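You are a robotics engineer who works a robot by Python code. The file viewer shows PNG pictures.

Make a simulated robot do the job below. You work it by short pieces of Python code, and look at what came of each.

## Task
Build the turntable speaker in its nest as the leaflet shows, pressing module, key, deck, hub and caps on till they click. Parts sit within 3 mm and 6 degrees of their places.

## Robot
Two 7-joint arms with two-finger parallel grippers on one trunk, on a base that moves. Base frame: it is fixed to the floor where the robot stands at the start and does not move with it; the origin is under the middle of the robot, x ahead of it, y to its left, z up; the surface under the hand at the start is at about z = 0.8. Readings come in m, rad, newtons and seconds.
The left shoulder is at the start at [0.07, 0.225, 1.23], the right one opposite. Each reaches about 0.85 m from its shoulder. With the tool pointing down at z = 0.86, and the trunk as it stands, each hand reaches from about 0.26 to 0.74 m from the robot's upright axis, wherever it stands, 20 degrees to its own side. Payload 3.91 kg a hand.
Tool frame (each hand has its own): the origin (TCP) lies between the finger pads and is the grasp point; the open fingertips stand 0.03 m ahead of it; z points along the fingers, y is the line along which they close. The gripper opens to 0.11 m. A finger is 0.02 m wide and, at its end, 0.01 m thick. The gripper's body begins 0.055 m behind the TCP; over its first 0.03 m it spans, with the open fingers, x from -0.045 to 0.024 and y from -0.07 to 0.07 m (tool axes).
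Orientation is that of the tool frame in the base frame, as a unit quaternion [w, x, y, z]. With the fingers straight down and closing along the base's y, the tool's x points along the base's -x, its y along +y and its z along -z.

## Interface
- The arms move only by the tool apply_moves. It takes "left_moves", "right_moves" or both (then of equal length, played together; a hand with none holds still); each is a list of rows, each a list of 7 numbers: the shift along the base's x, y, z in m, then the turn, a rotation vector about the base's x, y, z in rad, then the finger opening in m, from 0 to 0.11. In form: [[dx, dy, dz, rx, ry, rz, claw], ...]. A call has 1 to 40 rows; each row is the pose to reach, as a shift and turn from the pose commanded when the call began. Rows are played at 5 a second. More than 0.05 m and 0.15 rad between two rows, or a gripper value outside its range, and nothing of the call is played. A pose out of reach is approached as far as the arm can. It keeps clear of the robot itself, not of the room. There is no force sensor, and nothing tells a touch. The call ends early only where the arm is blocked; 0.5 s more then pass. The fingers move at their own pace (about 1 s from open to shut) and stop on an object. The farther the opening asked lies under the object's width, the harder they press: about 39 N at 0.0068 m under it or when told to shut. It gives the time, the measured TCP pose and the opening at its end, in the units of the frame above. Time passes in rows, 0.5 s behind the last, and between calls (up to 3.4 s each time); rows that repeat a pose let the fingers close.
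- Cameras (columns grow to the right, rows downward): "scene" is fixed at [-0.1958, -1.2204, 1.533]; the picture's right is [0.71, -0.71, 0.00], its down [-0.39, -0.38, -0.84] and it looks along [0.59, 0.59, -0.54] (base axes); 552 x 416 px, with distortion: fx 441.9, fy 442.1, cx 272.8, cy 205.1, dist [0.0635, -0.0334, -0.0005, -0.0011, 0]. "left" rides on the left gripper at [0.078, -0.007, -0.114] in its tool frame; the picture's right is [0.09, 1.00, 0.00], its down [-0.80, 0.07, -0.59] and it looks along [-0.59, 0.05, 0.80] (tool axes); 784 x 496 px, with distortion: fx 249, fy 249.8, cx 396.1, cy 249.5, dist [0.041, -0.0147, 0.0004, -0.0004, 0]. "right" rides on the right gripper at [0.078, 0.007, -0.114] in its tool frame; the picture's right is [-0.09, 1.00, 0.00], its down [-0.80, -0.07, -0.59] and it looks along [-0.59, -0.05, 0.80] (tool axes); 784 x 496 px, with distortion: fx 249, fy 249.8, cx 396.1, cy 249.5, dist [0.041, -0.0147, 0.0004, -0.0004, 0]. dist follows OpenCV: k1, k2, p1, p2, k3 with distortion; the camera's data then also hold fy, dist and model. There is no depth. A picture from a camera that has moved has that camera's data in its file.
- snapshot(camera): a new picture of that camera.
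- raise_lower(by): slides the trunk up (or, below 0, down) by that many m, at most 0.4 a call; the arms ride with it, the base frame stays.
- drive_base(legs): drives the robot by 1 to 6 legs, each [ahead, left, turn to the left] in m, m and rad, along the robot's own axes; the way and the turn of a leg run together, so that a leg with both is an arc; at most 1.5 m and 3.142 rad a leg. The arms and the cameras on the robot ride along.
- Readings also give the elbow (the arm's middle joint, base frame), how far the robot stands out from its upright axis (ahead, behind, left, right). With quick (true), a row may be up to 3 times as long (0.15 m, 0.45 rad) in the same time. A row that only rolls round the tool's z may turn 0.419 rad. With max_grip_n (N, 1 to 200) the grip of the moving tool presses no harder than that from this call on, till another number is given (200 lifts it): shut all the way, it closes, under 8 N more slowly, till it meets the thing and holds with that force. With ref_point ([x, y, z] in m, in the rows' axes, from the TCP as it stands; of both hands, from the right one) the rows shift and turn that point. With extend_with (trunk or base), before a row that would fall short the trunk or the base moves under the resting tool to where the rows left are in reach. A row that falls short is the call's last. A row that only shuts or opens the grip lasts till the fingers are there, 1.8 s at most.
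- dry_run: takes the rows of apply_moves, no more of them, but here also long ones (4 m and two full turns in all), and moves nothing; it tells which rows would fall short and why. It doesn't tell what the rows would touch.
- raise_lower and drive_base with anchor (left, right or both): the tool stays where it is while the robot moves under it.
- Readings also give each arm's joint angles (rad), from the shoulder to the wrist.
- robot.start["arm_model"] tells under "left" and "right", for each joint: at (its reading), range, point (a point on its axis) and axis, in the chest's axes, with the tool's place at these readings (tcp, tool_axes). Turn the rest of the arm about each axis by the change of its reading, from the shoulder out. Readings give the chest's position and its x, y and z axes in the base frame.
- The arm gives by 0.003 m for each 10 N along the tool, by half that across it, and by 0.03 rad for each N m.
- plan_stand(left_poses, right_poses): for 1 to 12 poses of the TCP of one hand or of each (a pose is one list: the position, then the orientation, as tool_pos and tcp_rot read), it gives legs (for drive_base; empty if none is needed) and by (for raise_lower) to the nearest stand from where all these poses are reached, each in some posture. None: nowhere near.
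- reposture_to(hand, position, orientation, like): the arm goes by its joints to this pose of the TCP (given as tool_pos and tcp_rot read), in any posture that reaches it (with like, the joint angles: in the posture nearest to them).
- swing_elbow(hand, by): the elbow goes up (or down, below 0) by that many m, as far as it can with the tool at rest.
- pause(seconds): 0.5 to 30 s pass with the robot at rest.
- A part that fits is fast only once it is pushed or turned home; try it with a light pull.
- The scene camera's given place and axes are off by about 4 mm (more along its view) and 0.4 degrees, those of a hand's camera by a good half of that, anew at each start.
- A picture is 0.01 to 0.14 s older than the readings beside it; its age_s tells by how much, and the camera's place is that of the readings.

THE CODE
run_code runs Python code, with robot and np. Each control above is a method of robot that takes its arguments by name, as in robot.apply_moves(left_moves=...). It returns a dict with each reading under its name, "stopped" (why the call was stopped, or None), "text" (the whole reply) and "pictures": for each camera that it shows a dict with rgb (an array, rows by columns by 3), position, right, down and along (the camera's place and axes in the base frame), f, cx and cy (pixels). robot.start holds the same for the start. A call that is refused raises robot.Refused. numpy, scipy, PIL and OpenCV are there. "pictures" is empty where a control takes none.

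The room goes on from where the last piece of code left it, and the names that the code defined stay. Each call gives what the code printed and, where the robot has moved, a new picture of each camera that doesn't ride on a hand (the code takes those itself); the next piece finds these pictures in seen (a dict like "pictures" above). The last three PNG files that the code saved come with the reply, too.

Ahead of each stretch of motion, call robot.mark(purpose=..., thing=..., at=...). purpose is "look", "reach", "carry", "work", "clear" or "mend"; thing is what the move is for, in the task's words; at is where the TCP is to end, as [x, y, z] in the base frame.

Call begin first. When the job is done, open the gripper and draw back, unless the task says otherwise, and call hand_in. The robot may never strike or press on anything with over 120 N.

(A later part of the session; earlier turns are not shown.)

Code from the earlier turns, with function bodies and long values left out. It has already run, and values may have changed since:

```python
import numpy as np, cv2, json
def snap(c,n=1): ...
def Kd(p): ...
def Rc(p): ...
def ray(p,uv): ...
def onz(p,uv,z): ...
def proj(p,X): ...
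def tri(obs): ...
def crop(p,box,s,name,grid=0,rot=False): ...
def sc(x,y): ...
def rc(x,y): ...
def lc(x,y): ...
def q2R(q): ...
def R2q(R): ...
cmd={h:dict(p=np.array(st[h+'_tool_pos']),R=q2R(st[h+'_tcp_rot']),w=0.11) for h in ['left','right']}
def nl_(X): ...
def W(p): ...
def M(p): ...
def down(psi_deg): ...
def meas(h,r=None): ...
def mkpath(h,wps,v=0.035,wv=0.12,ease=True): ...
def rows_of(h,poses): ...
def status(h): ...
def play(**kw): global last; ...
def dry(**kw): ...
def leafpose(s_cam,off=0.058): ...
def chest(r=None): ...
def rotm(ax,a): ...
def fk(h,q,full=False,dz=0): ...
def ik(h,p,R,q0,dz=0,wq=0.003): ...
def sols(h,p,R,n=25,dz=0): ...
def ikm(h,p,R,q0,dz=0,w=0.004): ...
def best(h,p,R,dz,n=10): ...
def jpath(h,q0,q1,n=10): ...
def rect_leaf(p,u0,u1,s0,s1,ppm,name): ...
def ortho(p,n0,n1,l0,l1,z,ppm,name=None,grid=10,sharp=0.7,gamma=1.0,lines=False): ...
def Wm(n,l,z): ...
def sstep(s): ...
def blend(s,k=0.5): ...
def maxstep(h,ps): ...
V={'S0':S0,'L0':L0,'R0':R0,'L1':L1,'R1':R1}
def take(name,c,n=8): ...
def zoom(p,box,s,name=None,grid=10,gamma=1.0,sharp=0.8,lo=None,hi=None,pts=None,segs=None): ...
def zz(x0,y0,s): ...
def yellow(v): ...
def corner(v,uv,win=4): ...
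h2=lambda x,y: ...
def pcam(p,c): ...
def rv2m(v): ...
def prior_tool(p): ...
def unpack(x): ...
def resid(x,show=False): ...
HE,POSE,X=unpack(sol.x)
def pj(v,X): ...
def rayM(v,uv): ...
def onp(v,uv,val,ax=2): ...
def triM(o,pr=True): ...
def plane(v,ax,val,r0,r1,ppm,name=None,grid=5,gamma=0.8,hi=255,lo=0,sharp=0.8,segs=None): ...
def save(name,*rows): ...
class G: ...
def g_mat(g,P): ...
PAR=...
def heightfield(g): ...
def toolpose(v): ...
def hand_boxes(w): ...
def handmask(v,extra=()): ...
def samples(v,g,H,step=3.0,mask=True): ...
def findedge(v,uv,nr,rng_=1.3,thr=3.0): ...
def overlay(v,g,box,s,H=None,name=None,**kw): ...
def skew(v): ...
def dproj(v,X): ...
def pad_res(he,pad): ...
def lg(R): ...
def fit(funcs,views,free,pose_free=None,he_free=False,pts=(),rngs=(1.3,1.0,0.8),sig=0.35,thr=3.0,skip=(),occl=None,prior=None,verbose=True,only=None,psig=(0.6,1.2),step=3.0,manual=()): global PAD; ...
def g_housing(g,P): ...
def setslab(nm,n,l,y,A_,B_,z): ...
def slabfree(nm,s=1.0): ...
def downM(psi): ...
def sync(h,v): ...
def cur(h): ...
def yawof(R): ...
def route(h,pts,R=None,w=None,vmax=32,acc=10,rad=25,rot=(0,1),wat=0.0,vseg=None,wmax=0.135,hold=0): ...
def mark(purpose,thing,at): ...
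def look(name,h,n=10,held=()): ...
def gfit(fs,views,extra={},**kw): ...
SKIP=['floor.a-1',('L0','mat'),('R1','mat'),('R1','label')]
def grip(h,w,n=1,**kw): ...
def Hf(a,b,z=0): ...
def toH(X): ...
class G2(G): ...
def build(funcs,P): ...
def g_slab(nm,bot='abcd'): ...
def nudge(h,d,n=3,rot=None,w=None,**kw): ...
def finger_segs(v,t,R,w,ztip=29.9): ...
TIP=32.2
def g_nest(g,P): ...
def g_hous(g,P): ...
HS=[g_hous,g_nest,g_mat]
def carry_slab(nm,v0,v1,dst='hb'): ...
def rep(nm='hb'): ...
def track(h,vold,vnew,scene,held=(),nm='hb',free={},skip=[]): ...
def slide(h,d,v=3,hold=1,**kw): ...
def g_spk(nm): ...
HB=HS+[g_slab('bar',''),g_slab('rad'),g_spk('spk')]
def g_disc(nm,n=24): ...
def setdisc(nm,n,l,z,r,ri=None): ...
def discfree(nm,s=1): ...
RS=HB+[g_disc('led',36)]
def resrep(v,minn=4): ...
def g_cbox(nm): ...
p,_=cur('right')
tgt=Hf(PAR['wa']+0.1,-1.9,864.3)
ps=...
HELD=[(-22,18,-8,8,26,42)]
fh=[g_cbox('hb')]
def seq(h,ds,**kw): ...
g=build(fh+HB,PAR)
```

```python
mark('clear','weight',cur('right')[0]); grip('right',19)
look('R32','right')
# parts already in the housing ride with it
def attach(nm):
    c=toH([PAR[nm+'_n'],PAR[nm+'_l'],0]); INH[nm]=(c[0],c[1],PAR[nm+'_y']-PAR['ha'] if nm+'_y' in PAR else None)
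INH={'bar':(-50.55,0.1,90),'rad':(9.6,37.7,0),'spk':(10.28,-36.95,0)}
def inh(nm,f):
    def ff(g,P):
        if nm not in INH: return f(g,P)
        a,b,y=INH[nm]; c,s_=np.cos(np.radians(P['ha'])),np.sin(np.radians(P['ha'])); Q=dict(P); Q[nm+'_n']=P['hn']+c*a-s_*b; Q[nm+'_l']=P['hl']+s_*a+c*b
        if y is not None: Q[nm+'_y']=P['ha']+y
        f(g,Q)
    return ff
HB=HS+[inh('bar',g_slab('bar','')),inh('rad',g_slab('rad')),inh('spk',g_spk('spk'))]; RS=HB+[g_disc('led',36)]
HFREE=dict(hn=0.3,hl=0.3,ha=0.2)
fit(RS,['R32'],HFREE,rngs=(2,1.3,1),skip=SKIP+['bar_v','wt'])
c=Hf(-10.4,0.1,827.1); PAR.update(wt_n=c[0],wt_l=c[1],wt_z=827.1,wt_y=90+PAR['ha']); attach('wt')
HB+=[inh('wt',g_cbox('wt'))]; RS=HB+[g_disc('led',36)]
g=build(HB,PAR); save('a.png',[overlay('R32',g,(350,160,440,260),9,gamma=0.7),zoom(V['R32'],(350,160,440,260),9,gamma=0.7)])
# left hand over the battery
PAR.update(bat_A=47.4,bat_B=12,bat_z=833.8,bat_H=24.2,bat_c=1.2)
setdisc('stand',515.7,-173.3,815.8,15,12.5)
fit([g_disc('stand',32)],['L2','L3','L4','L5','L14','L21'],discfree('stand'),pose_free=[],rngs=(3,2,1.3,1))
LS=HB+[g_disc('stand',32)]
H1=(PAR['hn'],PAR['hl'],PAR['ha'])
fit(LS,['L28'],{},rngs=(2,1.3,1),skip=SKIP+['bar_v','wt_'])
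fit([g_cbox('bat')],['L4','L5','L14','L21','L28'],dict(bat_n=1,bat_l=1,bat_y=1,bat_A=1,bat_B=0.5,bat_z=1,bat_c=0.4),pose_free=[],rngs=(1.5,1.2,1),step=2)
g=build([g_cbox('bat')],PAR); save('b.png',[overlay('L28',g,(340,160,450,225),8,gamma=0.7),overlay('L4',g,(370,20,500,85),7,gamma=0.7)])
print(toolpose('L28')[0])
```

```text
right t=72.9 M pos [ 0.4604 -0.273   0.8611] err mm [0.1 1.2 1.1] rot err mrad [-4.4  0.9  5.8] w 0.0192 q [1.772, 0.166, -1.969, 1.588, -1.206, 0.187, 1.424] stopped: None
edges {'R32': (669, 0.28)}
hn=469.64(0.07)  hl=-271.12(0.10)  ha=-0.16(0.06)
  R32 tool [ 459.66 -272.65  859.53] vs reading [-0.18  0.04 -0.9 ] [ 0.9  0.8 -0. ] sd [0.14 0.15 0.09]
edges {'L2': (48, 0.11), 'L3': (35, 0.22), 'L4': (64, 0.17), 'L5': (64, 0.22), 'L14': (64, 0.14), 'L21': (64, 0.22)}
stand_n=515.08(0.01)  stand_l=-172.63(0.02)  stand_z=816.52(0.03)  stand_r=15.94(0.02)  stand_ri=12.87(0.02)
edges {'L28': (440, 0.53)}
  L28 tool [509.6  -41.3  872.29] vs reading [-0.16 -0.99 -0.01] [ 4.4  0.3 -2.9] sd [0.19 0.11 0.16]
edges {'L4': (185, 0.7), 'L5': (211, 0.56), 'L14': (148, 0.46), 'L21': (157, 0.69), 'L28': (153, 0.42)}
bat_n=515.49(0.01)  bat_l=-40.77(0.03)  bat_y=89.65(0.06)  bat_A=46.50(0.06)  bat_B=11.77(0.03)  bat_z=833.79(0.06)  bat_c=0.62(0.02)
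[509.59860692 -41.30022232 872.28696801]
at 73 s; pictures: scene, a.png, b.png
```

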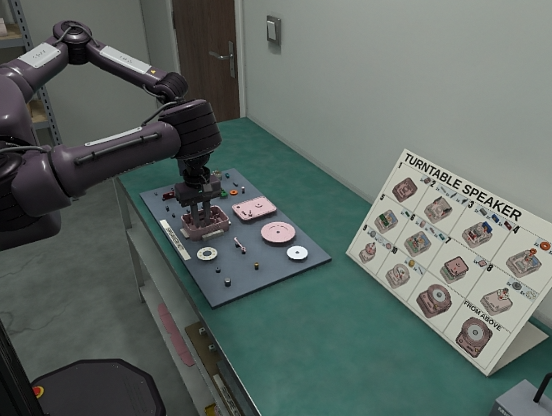

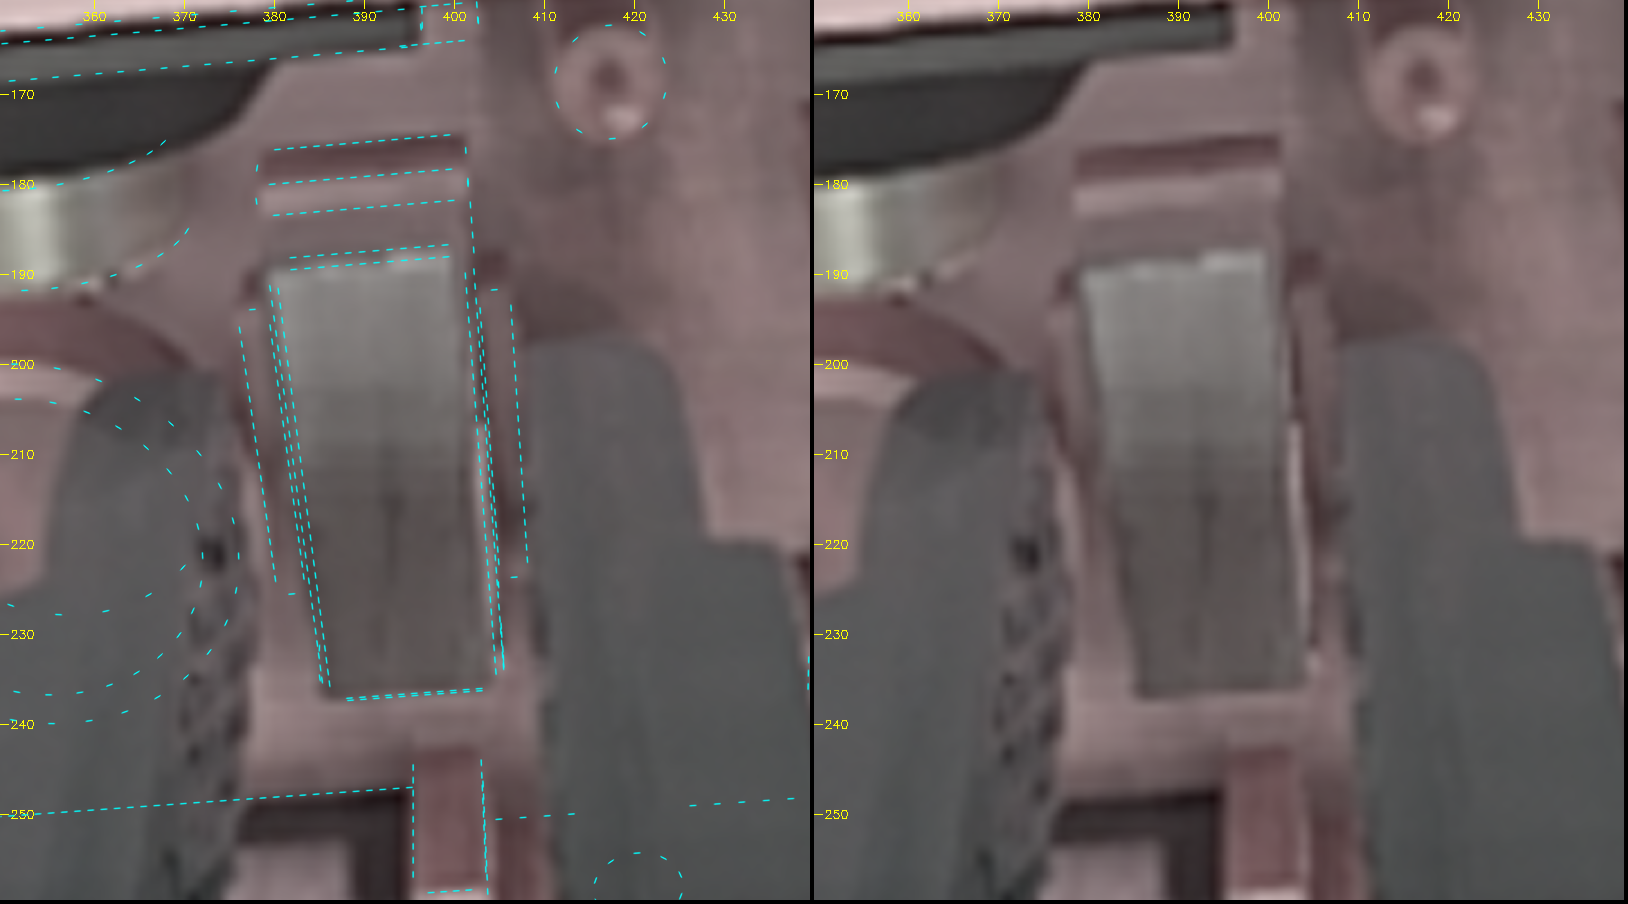

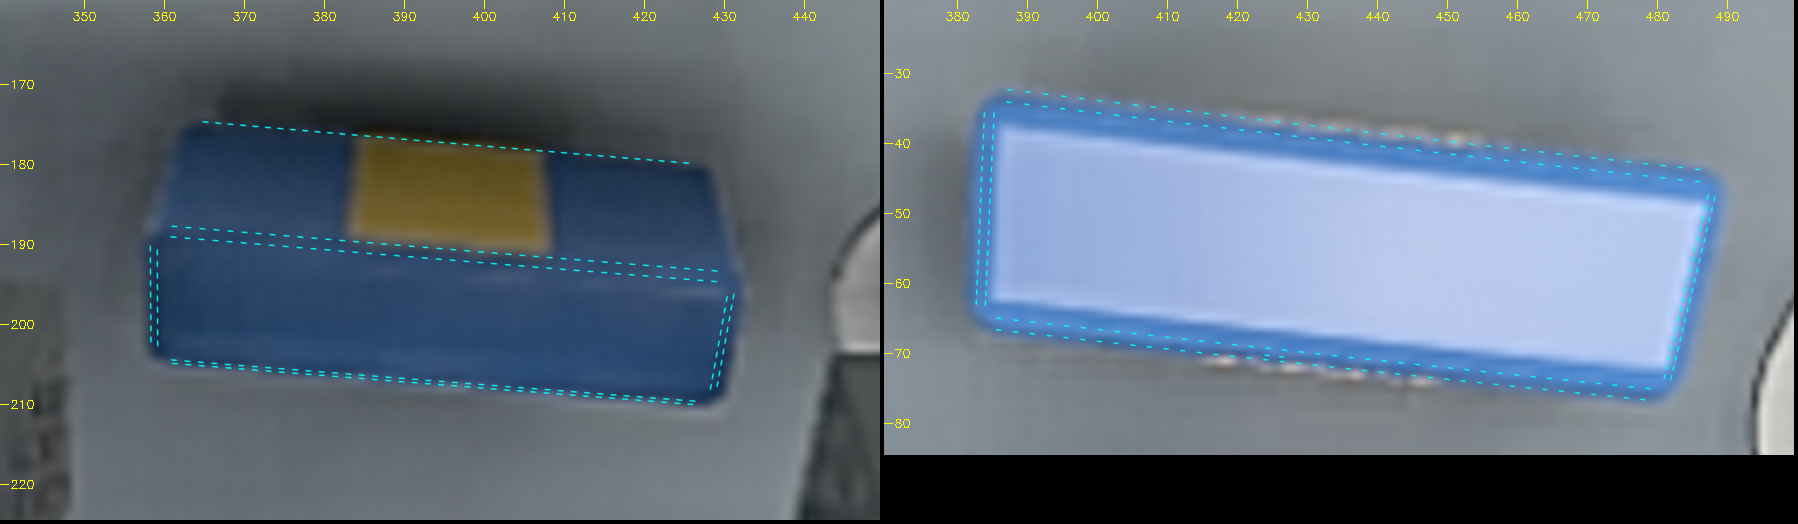

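```python
def resrep(v,minn=4):
    nm,e=fit.res[v]; print(' '.join('%s:%d/%.2f'%(k,(nm==k).sum(),e[nm==k].mean()) for k in np.unique(nm) if (nm==k).sum()>=minn))
fit(RS,['R32'],dict(hn=1,hl=1,ha=0.5),rngs=(2,1.3,1),skip=SKIP+['bar_v','wt_']); resrep('R32',6)
overlay('R32',build(RS,PAR),(240,0,580,290),5,name='a.png',gamma=0.8)
fit(LS,['L28'],dict(hn=1,hl=1,ha=0.5),rngs=(3,2,1.3,1),skip=SKIP+['bar_v','wt_']); resrep('L28',6)
overlay('L28',build(LS,PAR),(530,160,784,300),6,name='b.png',gamma=0.8)
```

```text
edges {'R32': (722, 0.3)}
hn=469.63(0.08)  hl=-270.88(0.10)  ha=-0.14(0.06)
  R32 tool [ 459.63 -272.42  859.54] vs reading [-0.21  0.27 -0.89] [ 1.2  0.5 -0.2] sd [0.14 0.15 0.09]
bar.b0:18/0.07 bar.b1:23/-0.08 batf.a0:13/-0.03 batf.a1:13/-0.31 batside.b0:14/-0.18 batside.b1:13/-0.14 batside_bot.b0:13/0.13 batside_v:6/-0.20 blk_v:7/0.01 floor.a+1:22/-0.15 label.a0:30/-0.04 label.a1:30/0.11 mat.a0:11/-0.16 mring:10/-0.13 mring_i:10/-0.01 nest.a0:7/-0.01 nest.a1:6/-0.10 nest.b0:25/0.14 post:10/0.16 rad.b0:7/-0.17 rim_i.a+1:30/0.13 rim_i.a-1:26/0.43 rim_i.b-1:40/-0.25 rim_i.c:10/-0.04 rim_o.a+1:30/-0.16 rim_o.a-1:29/0.08 rim_o.b-1:40/0.16 rim_o.c:10/0.05 rrib_v:15/0.07 spk.b0:30/0.69 spk.b1:32/0.23 spk_m0:11/0.12 spk_m1:13/0.11 wtend.b0:7/0.00 wtend.b1:7/-0.17 wtend_bot.b0:7/-0.22 wtside.a0:10/0.35 wtside.a1:11/-0.50
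edges {'L28': (443, 0.27)}
hn=469.61(0.12)  hl=-272.82(0.12)  ha=-0.31(0.10)
  L28 tool [509.55 -40.81 872.47] vs reading [-0.21 -0.49  0.18] [ 0.6  0.1 -0.5] sd [0.21 0.13 0.15]
batf.a0:11/0.04 batf.a1:10/-0.05 batside_v:6/0.26 mat.b1:12/0.11 mring:22/-0.09 mring_i:24/0.07 nest.b1:23/-0.10 rim_i.a+1:17/-0.20 rim_i.b+1:21/0.29 rim_i.b-1:14/0.50 rim_o.a+1:16/0.07 rim_o.b+1:22/-0.12 rim_o.b-1:12/-0.55 spk.b0:14/-0.07 spk.b1:21/0.17 spk_bot.b1:11/-0.40 spk_m0:14/-0.23 spk_m1:14/-0.16 srib_v:38/-0.19 stand:30/0.06 stand_i:32/0.07 wtside.a0:6/-0.18
at 73 s; pictures: a.png, b.png
```

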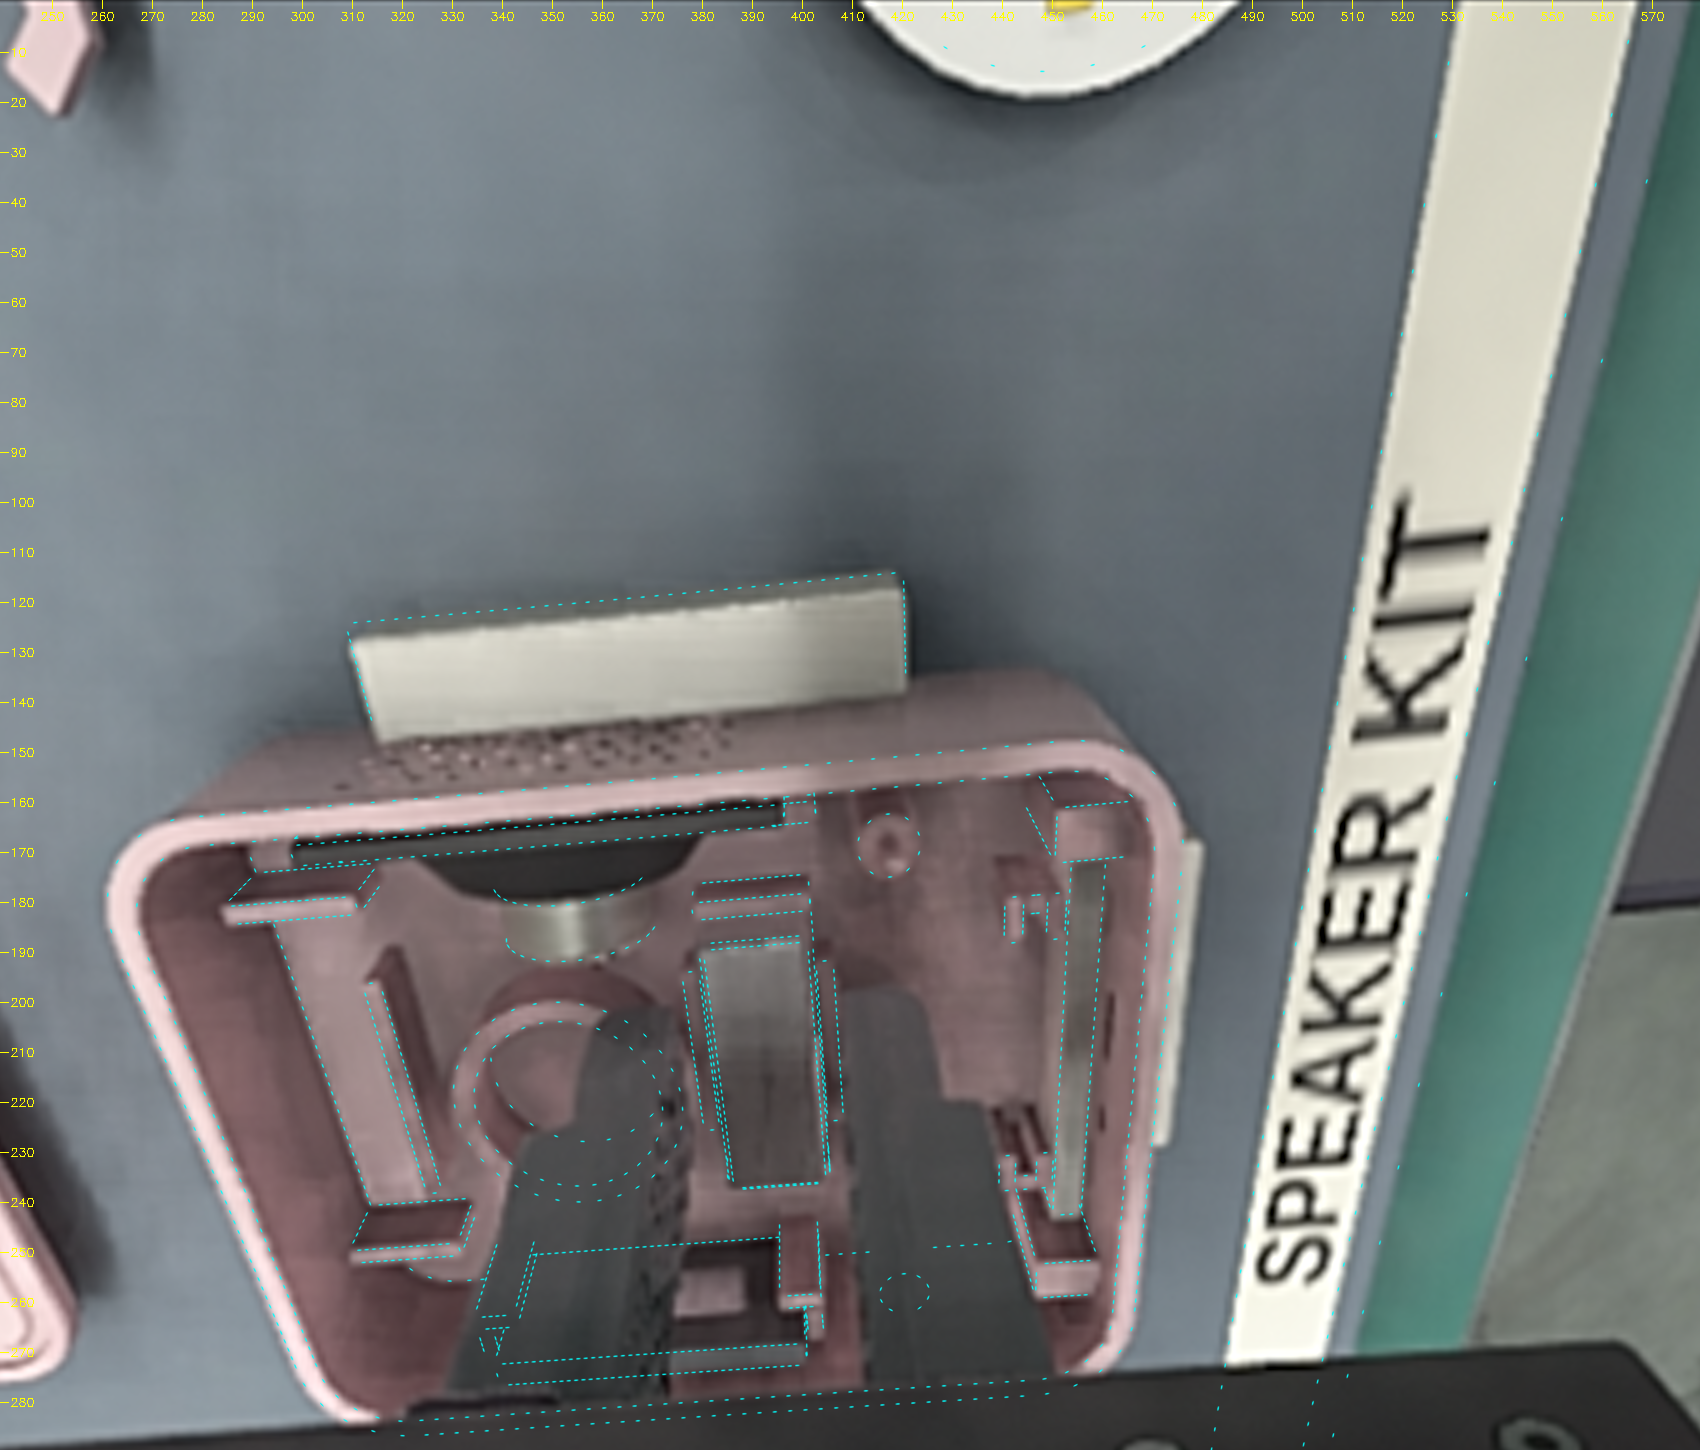

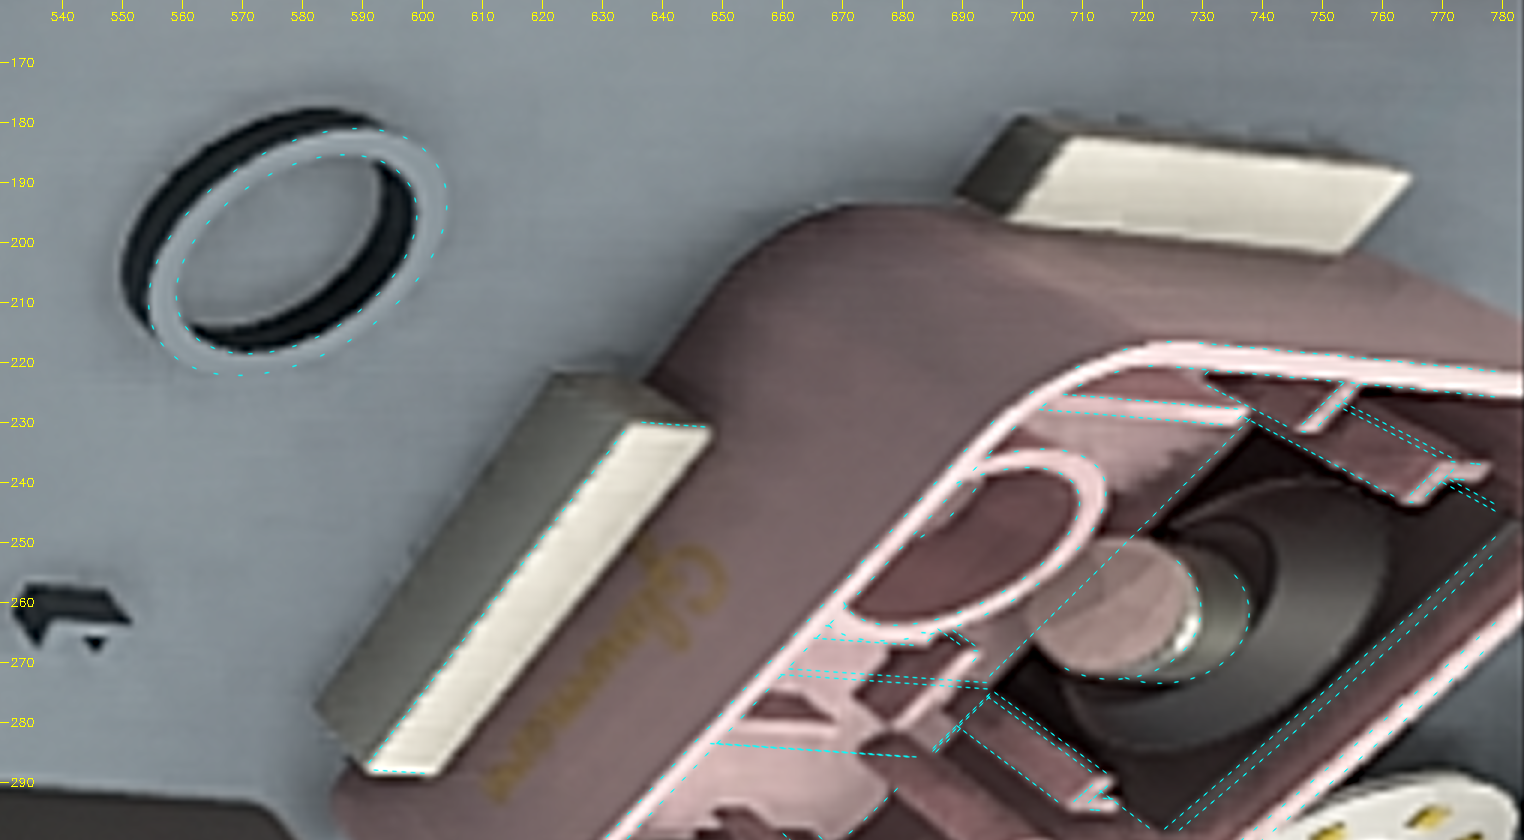

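```python
PAR.update(hn=469.8,hl=-272.45,ha=-0.26,ns0=66.6,nsh=21.2)
def g_nest(g,P):
    g.frame(P['nn'],P['nl'],P['nang'])
    for sg in (1,-1):
        g.box('nest',-P['nh'],P['nh'],sg*43.3,sg*P['nb0'],P['nz'],sides='ab'+('d' if sg>0 else 'c'))
        g.box('nest2',sg*56.3,sg*P['ns0'],-P['nsh'],P['nsh'],P['nz'],sides='cd'+('b' if sg>0 else 'a'))
HS=[g_hous,g_nest,g_mat]
fit([g_nest],['L2','L14','L17','L23','L7','L13','R28','R29'],dict(ns0=2,nsh=2),pose_free=[],rngs=(3,2,1),occl=HS,only=['nest2'])
HB=HS+HB[3:]; RS=HB+[g_disc('led',36)]; LS=HB+[g_disc('stand',32)]
def coarse(v,scene,skip=(),R=2.4):
    g=build(scene,PAR); idx,ts,uv,nr=samples(v,g,heightfield(g)); names=np.array(g.name)[idx]; ok=np.ones(len(idx),bool)
    for sk in skip:
        if not isinstance(sk,tuple): ok&=~np.char.startswith(names,sk)
    idx,ts,uv,nr=idx[ok],ts[ok],uv[ok],nr[ok]; X=g.seg[idx,0]*(1-ts[:,None])+g.seg[idx,1]*ts[:,None]
    gX=np.einsum('ni,nij->nj',nr,dproj(v,X)); s=np.arange(-9,9.01,0.25); img=V[v]['f32']
    Q=(uv[:,None]+nr[:,None]*s[None,:,None]).astype(np.float32); prof=cv2.remap(img,Q[...,0],Q[...,1],cv2.INTER_CUBIC)
    gr=np.sqrt(np.linalg.norm(prof[:,4:]-prof[:,:-4],axis=2)); s0=s[2]; best_=None
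    ax=np.arange(-R,R+0.01,0.3); D=np.stack(np.meshgrid(ax,ax,ax[2:-2],indexing='ij'),-1).reshape(-1,3)
    j=np.clip(np.round((-(D@gX.T)-s0)/0.25).astype(int),0,gr.shape[1]-1); sc_=gr[np.arange(len(idx))[None],j].mean(1)
    d=D[sc_.argmax()]; POSE[v]=(POSE[v][0]+d,POSE[v][1]); return d
def locate(v,scene,free={},skip=[],verbose=True):
    sk=SKIP+['bar_v']+skip; coarse(v,scene,sk); fit(scene,[v],free,rngs=(1.3,1,0.9),skip=sk,verbose=verbose)
def track(h,vold,vnew,scene,held=(),nm='hb',free={},skip=[]):
    look(vnew,h,held=held); locate(vnew,scene,free,skip); V[vnew]['held']=()
    if nm: carry_slab(nm,vold,vnew,nm); return rep(nm)
locate('R32',RS,HFREE,['wt_']); locate('L28',LS,{},['wt_'])
PAR.update(bat_l=-40.4,bat_A=47.5,bat_B=12,bat_c=1.3,bat_z=834.0,bat_H=24.4,bat_y=89.75)
fit([g_cbox('bat')],['L4','L5','L14','L21','L28'],dict(bat_n=1,bat_l=1,bat_y=1,bat_A=1,bat_B=0.5,bat_z=1,bat_c=0.2),pose_free=[],rngs=(1.0,0.8),step=2)
```

```text
edges {'L2': (17, 1.23), 'L14': (26, 0.27), 'L17': (15, 0.92), 'L23': (19, 0.85), 'L7': (13, 0.29), 'L13': (12, 0.27), 'R28': (21, 0.17), 'R29': (22, 0.12)}
ns0=66.29(0.03)  nsh=21.45(0.08)
edges {'R32': (741, 0.28)}
hn=469.68(0.07)  hl=-272.45(0.06)  ha=-0.20(0.06)
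  R32 tool [ 459.7  -273.98  859.54] vs reading [-0.14 -1.29 -0.89] [ 1.4  1.2 -0.8] sd [0.14 0.13 0.09]
edges {'L28': (443, 0.3)}
  L28 tool [509.52 -40.93 872.38] vs reading [-0.25 -0.62  0.09] [ 1.3  0.3 -0.6] sd [0.18 0.11 0.15]
edges {'L4': (130, 0.62), 'L5': (124, 0.29), 'L14': (142, 0.63), 'L21': (146, 0.48), 'L28': (124, 0.47)}
bat_n=515.52(0.02)  bat_l=-40.57(0.03)  bat_y=89.76(0.07)  bat_A=46.82(0.06)  bat_B=11.75(0.04)  bat_z=833.81(0.07)  bat_c=1.18(0.03)
at 73 s; pictures: none, as the robot has not moved
```

```python
sync('right','R32'); sync('left','L28'); p,_=cur('right')
tb_=np.array([PAR['bat_n']-6.1,PAR['bat_l']+0.2,828.1+TIP])
pr_=route('right',[(p[0],p[1],890),(432,-456,890)],180,rad=8,rot=(0.15,1),vseg=[12,28])
pl_=route('left',[tb_],180+PAR['bat_y']-90,vmax=4,acc=3)
mark('reach','battery',tb_); print(len(pr_),len(pl_))
play(left=pl_,right=pr_)
look('L33','left'); locate('L33',LS+[g_cbox('bat')]); t,R=toolpose('L33'); print(t-tb_,np.round(lg(R@downM(180+PAR['ha']).T)*1000,1))
if np.abs(t-tb_).max()<1.2:
    grip('left',44.3)
    look('L34','left'); locate('L34',LS); t,R=toolpose('L34'); print(t-tb_,np.round(lg(R@downM(180+PAR['ha']).T)*1000,1))
    g=build([g_cbox('bat')],PAR); save('a.png',[overlay('L33',g,(330,160,460,235),10,gamma=0.7)],[overlay('L34',g,(330,160,460,235),10,gamma=0.7)])
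```

```text
16 5
left t=76.6 M pos [ 0.5088 -0.0388  0.8603] err mm [-0.6  1.6 -0. ] rot err mrad [-4.  -0.5  7.7] w 0.0579 q [1.901, 0.691, -2.196, 1.651, -1.14, 0.218, -0.644] stopped: None
right t=76.6 M pos [ 0.4312 -0.4568  0.8904] err mm [-0.8 -0.8  0.4] rot err mrad [ 3.  -7.7 -2.8] w 0.0192 q [2.047, 0.723, -2.204, 2.018, -1.141, 0.182, -0.339] stopped: None
edges {'L33': (418, 0.31)}
  L33 tool [508.84 -39.95 859.75] vs reading [ 0.22 -1.3   0.02] [-0.1  0.9 -0.7] sd [0.16 0.1  0.13]
[-0.58130973  0.41893327 -0.54530528] [-3.8  1.   7.5]
left t=78.3 M pos [ 0.5076 -0.0385  0.8611] err mm [-1.9  1.9  0.8] rot err mrad [3.7 2.5 7.7] w 0.0473 q [1.901, 0.684, -2.194, 1.646, -1.145, 0.22, -0.644] stopped: None
edges {'L34': (344, 0.3)}
  L34 tool [508.98 -40.28 860.56] vs reading [ 0.7  -1.36 -0.64] [-0.1  0.9  1. ] sd [0.18 0.1  0.14]
[-0.43882986  0.09306885  0.26453315] [2.1 3.6 8.2]
at 78 s; pictures: scene, a.png
```

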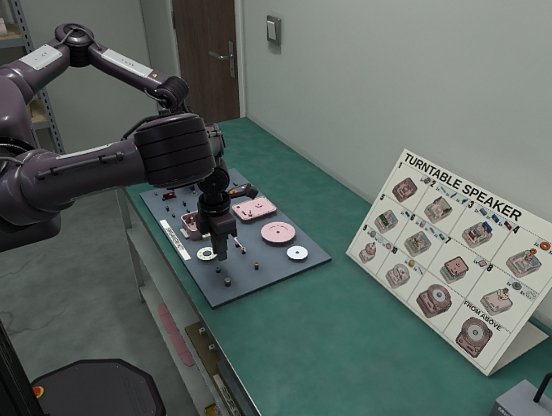

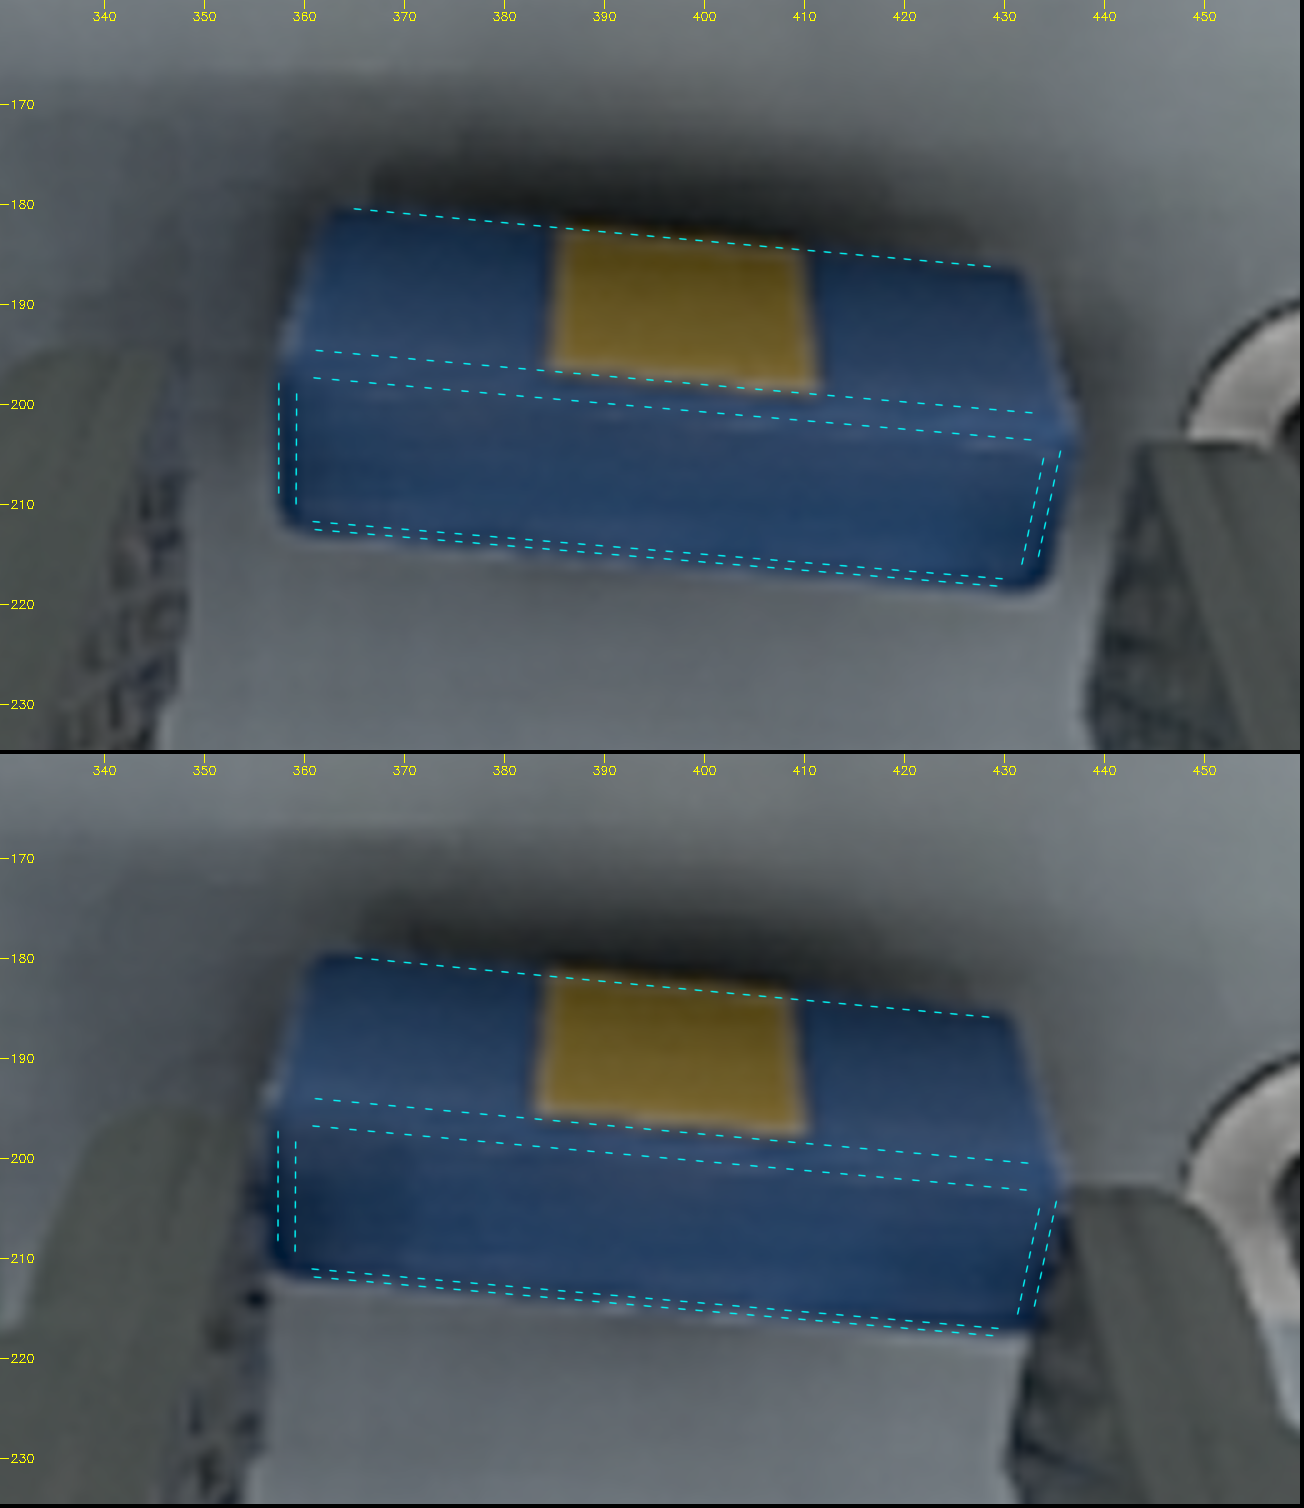

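```python
PAR.update(bat_A=47.9,bat_l=-40.3,bat_B=12.0,bat_n=515.6,bat_ta=0,bat_tb=0)
sync('left','L34'); p,_=cur('left')
tgt=Hf(44.3-6.6,0,879.5)
ps=route('left',[(p[0],p[1],904),(tgt[0],tgt[1],904),tgt],180+PAR['ha']+0.4,rad=[18,6],rot=(0.1,0.8),vseg=[14,30,9],hold=3)
print(len(ps),maxstep('left',ps))
mark('carry','battery',Hf(39.5,0,867)); play(left=ps)
HELD=[(0,13,-25,25,26,52)]
look('L35','left',held=HELD); locate('L35',LS,HFREE); look('R35','right'); V['R35']['others']=[(*toolpose('L35'),47.3)]; locate('R35',RS,skip=['bat','rrib'])
carry_slab('bat','L34','L35'); PAR['hb_c']=1.25; fh=[g_cbox('hb')]; rep(); V['L35']['held']=()
g=build(fh+HB,PAR); save('a.png',[overlay('L35',g,(330,150,460,235),11,gamma=0.7)]); overlay('R35',g,(0,0,200,170),6,name='b.png',gamma=0.7)
```

```text
18 (np.float64(0.028334161304994734), 0.0006706774522800496)
left t=83.0 M pos [ 0.5075 -0.2723  0.8794] err mm [ 0.1  0.3 -0.1] rot err mrad [ 0.3 -2.  -0.1] w 0.0473 q [1.803, 0.108, -1.986, 1.396, -1.222, 0.286, -0.283] stopped: None
edges {'L35': (344, 0.26)}
hn=469.60(0.09)  hl=-272.56(0.08)  ha=-0.29(0.09)
  L35 tool [ 507.89 -273.02  879.19] vs reading [ 0.69 -0.2  -0.39] [ 1.2 -0.2 -0.2] sd [0.17 0.12 0.12]
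edges {'R35': (876, 0.3)}
  R35 tool [ 431.18 -458.    890.24] vs reading [ 1.23  0.05 -0.28] [ 0.1  0.9 -0.4] sd [0.16 0.1  0.1 ]
top [ 4.5070e+01 -3.0000e-01  8.5248e+02] bottom [ 4.5230e+01 -3.2000e-01  8.2808e+02] yaw rel 89.95 ta -0.06 tb -0.36
at 83 s; pictures: scene, a.png, b.png
```

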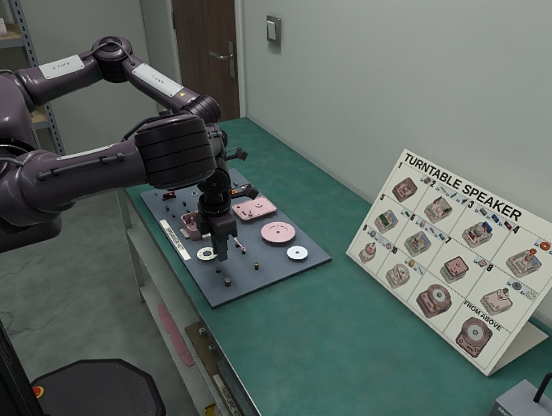

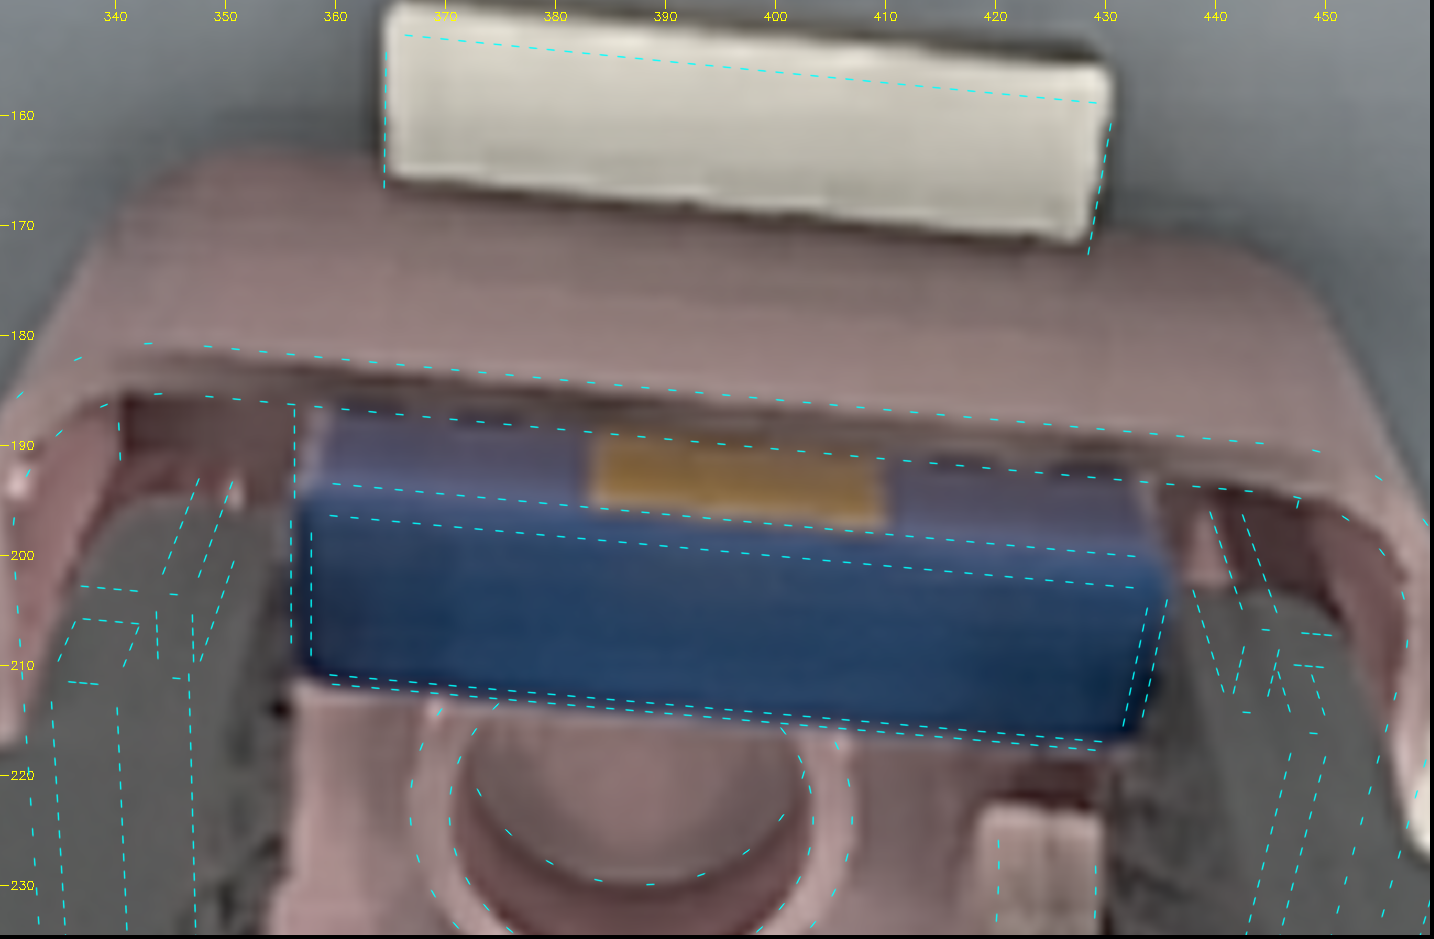

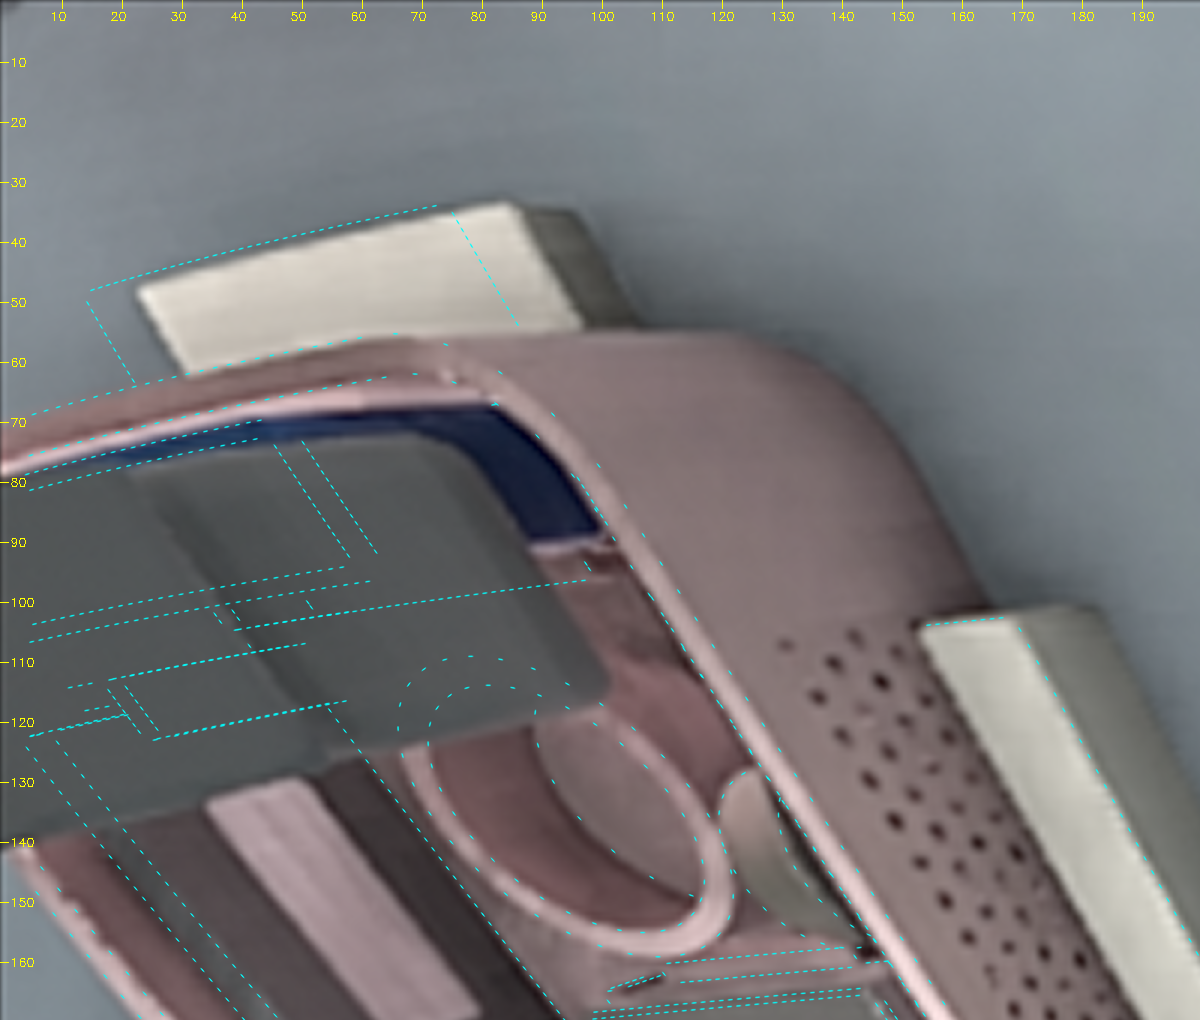

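```python
PAR.update(nz2=817.5,ns0=66.5,nsh=21.3)
def g_nest(g,P):
    g.frame(P['nn'],P['nl'],P['nang'])
    for sg in (1,-1):
        g.box('nest',-P['nh'],P['nh'],sg*43.3,sg*P['nb0'],P['nz'],sides='ab'+('d' if sg>0 else 'c'))
        g.box('nest2',sg*56.3,sg*P['ns0'],-P['nsh'],P['nsh'],P['nz2'],sides='cd'+('b' if sg>0 else 'a'))
HS=[g_hous,g_nest,g_mat]; HB=HS+HB[3:]; RS=HB+[g_disc('led',36)]; LS=HB+[g_disc('stand',32)]
fit([g_nest],['L2','L14','L17','L23','L7','L13','R28','R29','L28','R35','L35'],dict(ns0=2,nsh=2,nz2=3),pose_free=[],rngs=(3,2,1),occl=HS,only=['nest2'])
locate('L35',LS,HFREE); carry_slab('bat','L34','L35'); top,bot=rep()
nudge('left',(46.1-bot[0],0-bot[1],-0.7),n=4)
top,bot=track('left','L35','L36',LS,held=HELD)
```

```text
edges {'L2': (7, 0.35), 'L14': (45, 0.43), 'L17': (35, 0.21), 'L23': (36, 0.24), 'L7': (16, 0.24), 'L13': (17, 0.19), 'R28': (42, 0.31), 'R29': (42, 0.35), 'L28': (31, 0.16), 'R35': (40, 0.27), 'L35': (32, 0.16)}
ns0=66.48(0.03)  nsh=21.95(0.03)  nz2=817.23(0.04)
edges {'L35': (435, 0.29)}
hn=469.54(0.08)  hl=-272.53(0.08)  ha=-0.31(0.09)
  L35 tool [ 507.93 -272.98  879.17] vs reading [ 0.73 -0.16 -0.42] [ 1.   0.8 -0.2] sd [0.16 0.11 0.12]
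top [ 4.5160e+01 -2.8000e-01  8.5245e+02] bottom [ 4.5290e+01 -3.0000e-01  8.2805e+02] yaw rel 89.97 ta -0.07 tb -0.30
left t=83.8 M pos [ 0.5086 -0.2726  0.8793] err mm [ 0.4 -0.3  0.5] rot err mrad [ 0.3 -2.  -0.1] w 0.0473 q [1.805, 0.108, -1.986, 1.393, -1.223, 0.288, -0.284] stopped: None
edges {'L36': (342, 0.22)}
  L36 tool [ 508.79 -272.44  879.47] vs reading [ 0.12 -0.1   0.66] [ 1.1  0.4 -0.8] sd [0.16 0.09 0.11]
top [4.6020e+01 2.6000e-01 8.5275e+02] bottom [4.6150e+01 2.3000e-01 8.2835e+02] yaw rel 89.98 ta -0.07 tb -0.31
at 84 s; pictures: scene
```

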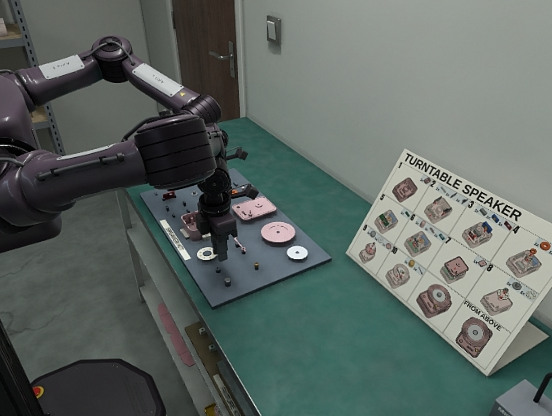

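```python
slide('left',(0,-0.15,867.2-toolpose('L36')[0][2]+0.4),v=2.5,hold=2)
top,bot=track('left','L36','L37',LS,held=HELD,free=HFREE)
g=build(fh+HB,PAR); save('a.png',[overlay('L37',g,(320,160,470,260),10,gamma=0.7)])
```

```text
left t=85.4 M pos [ 0.5075 -0.2715  0.8665] err mm [-0.7  0.9 -0.4] rot err mrad [ 0.3 -2.  -0.1] w 0.0473 q [1.787, 0.099, -2.012, 1.391, -1.19, 0.278, -0.276] stopped: None
edges {'L37': (329, 0.19)}
hn=469.45(0.09)  hl=-272.49(0.08)  ha=-0.14(0.10)
  L37 tool [ 507.66 -272.48  866.59] vs reading [-0.25 -0.85 -0.03] [ 0.5  0.4 -0.9] sd [0.15 0.11 0.13]
top [4.4970e+01 5.0000e-02 8.3987e+02] bottom [4.5100e+01 2.0000e-02 8.1547e+02] yaw rel 89.83 ta -0.08 tb -0.30
at 85 s; pictures: scene, a.png
```

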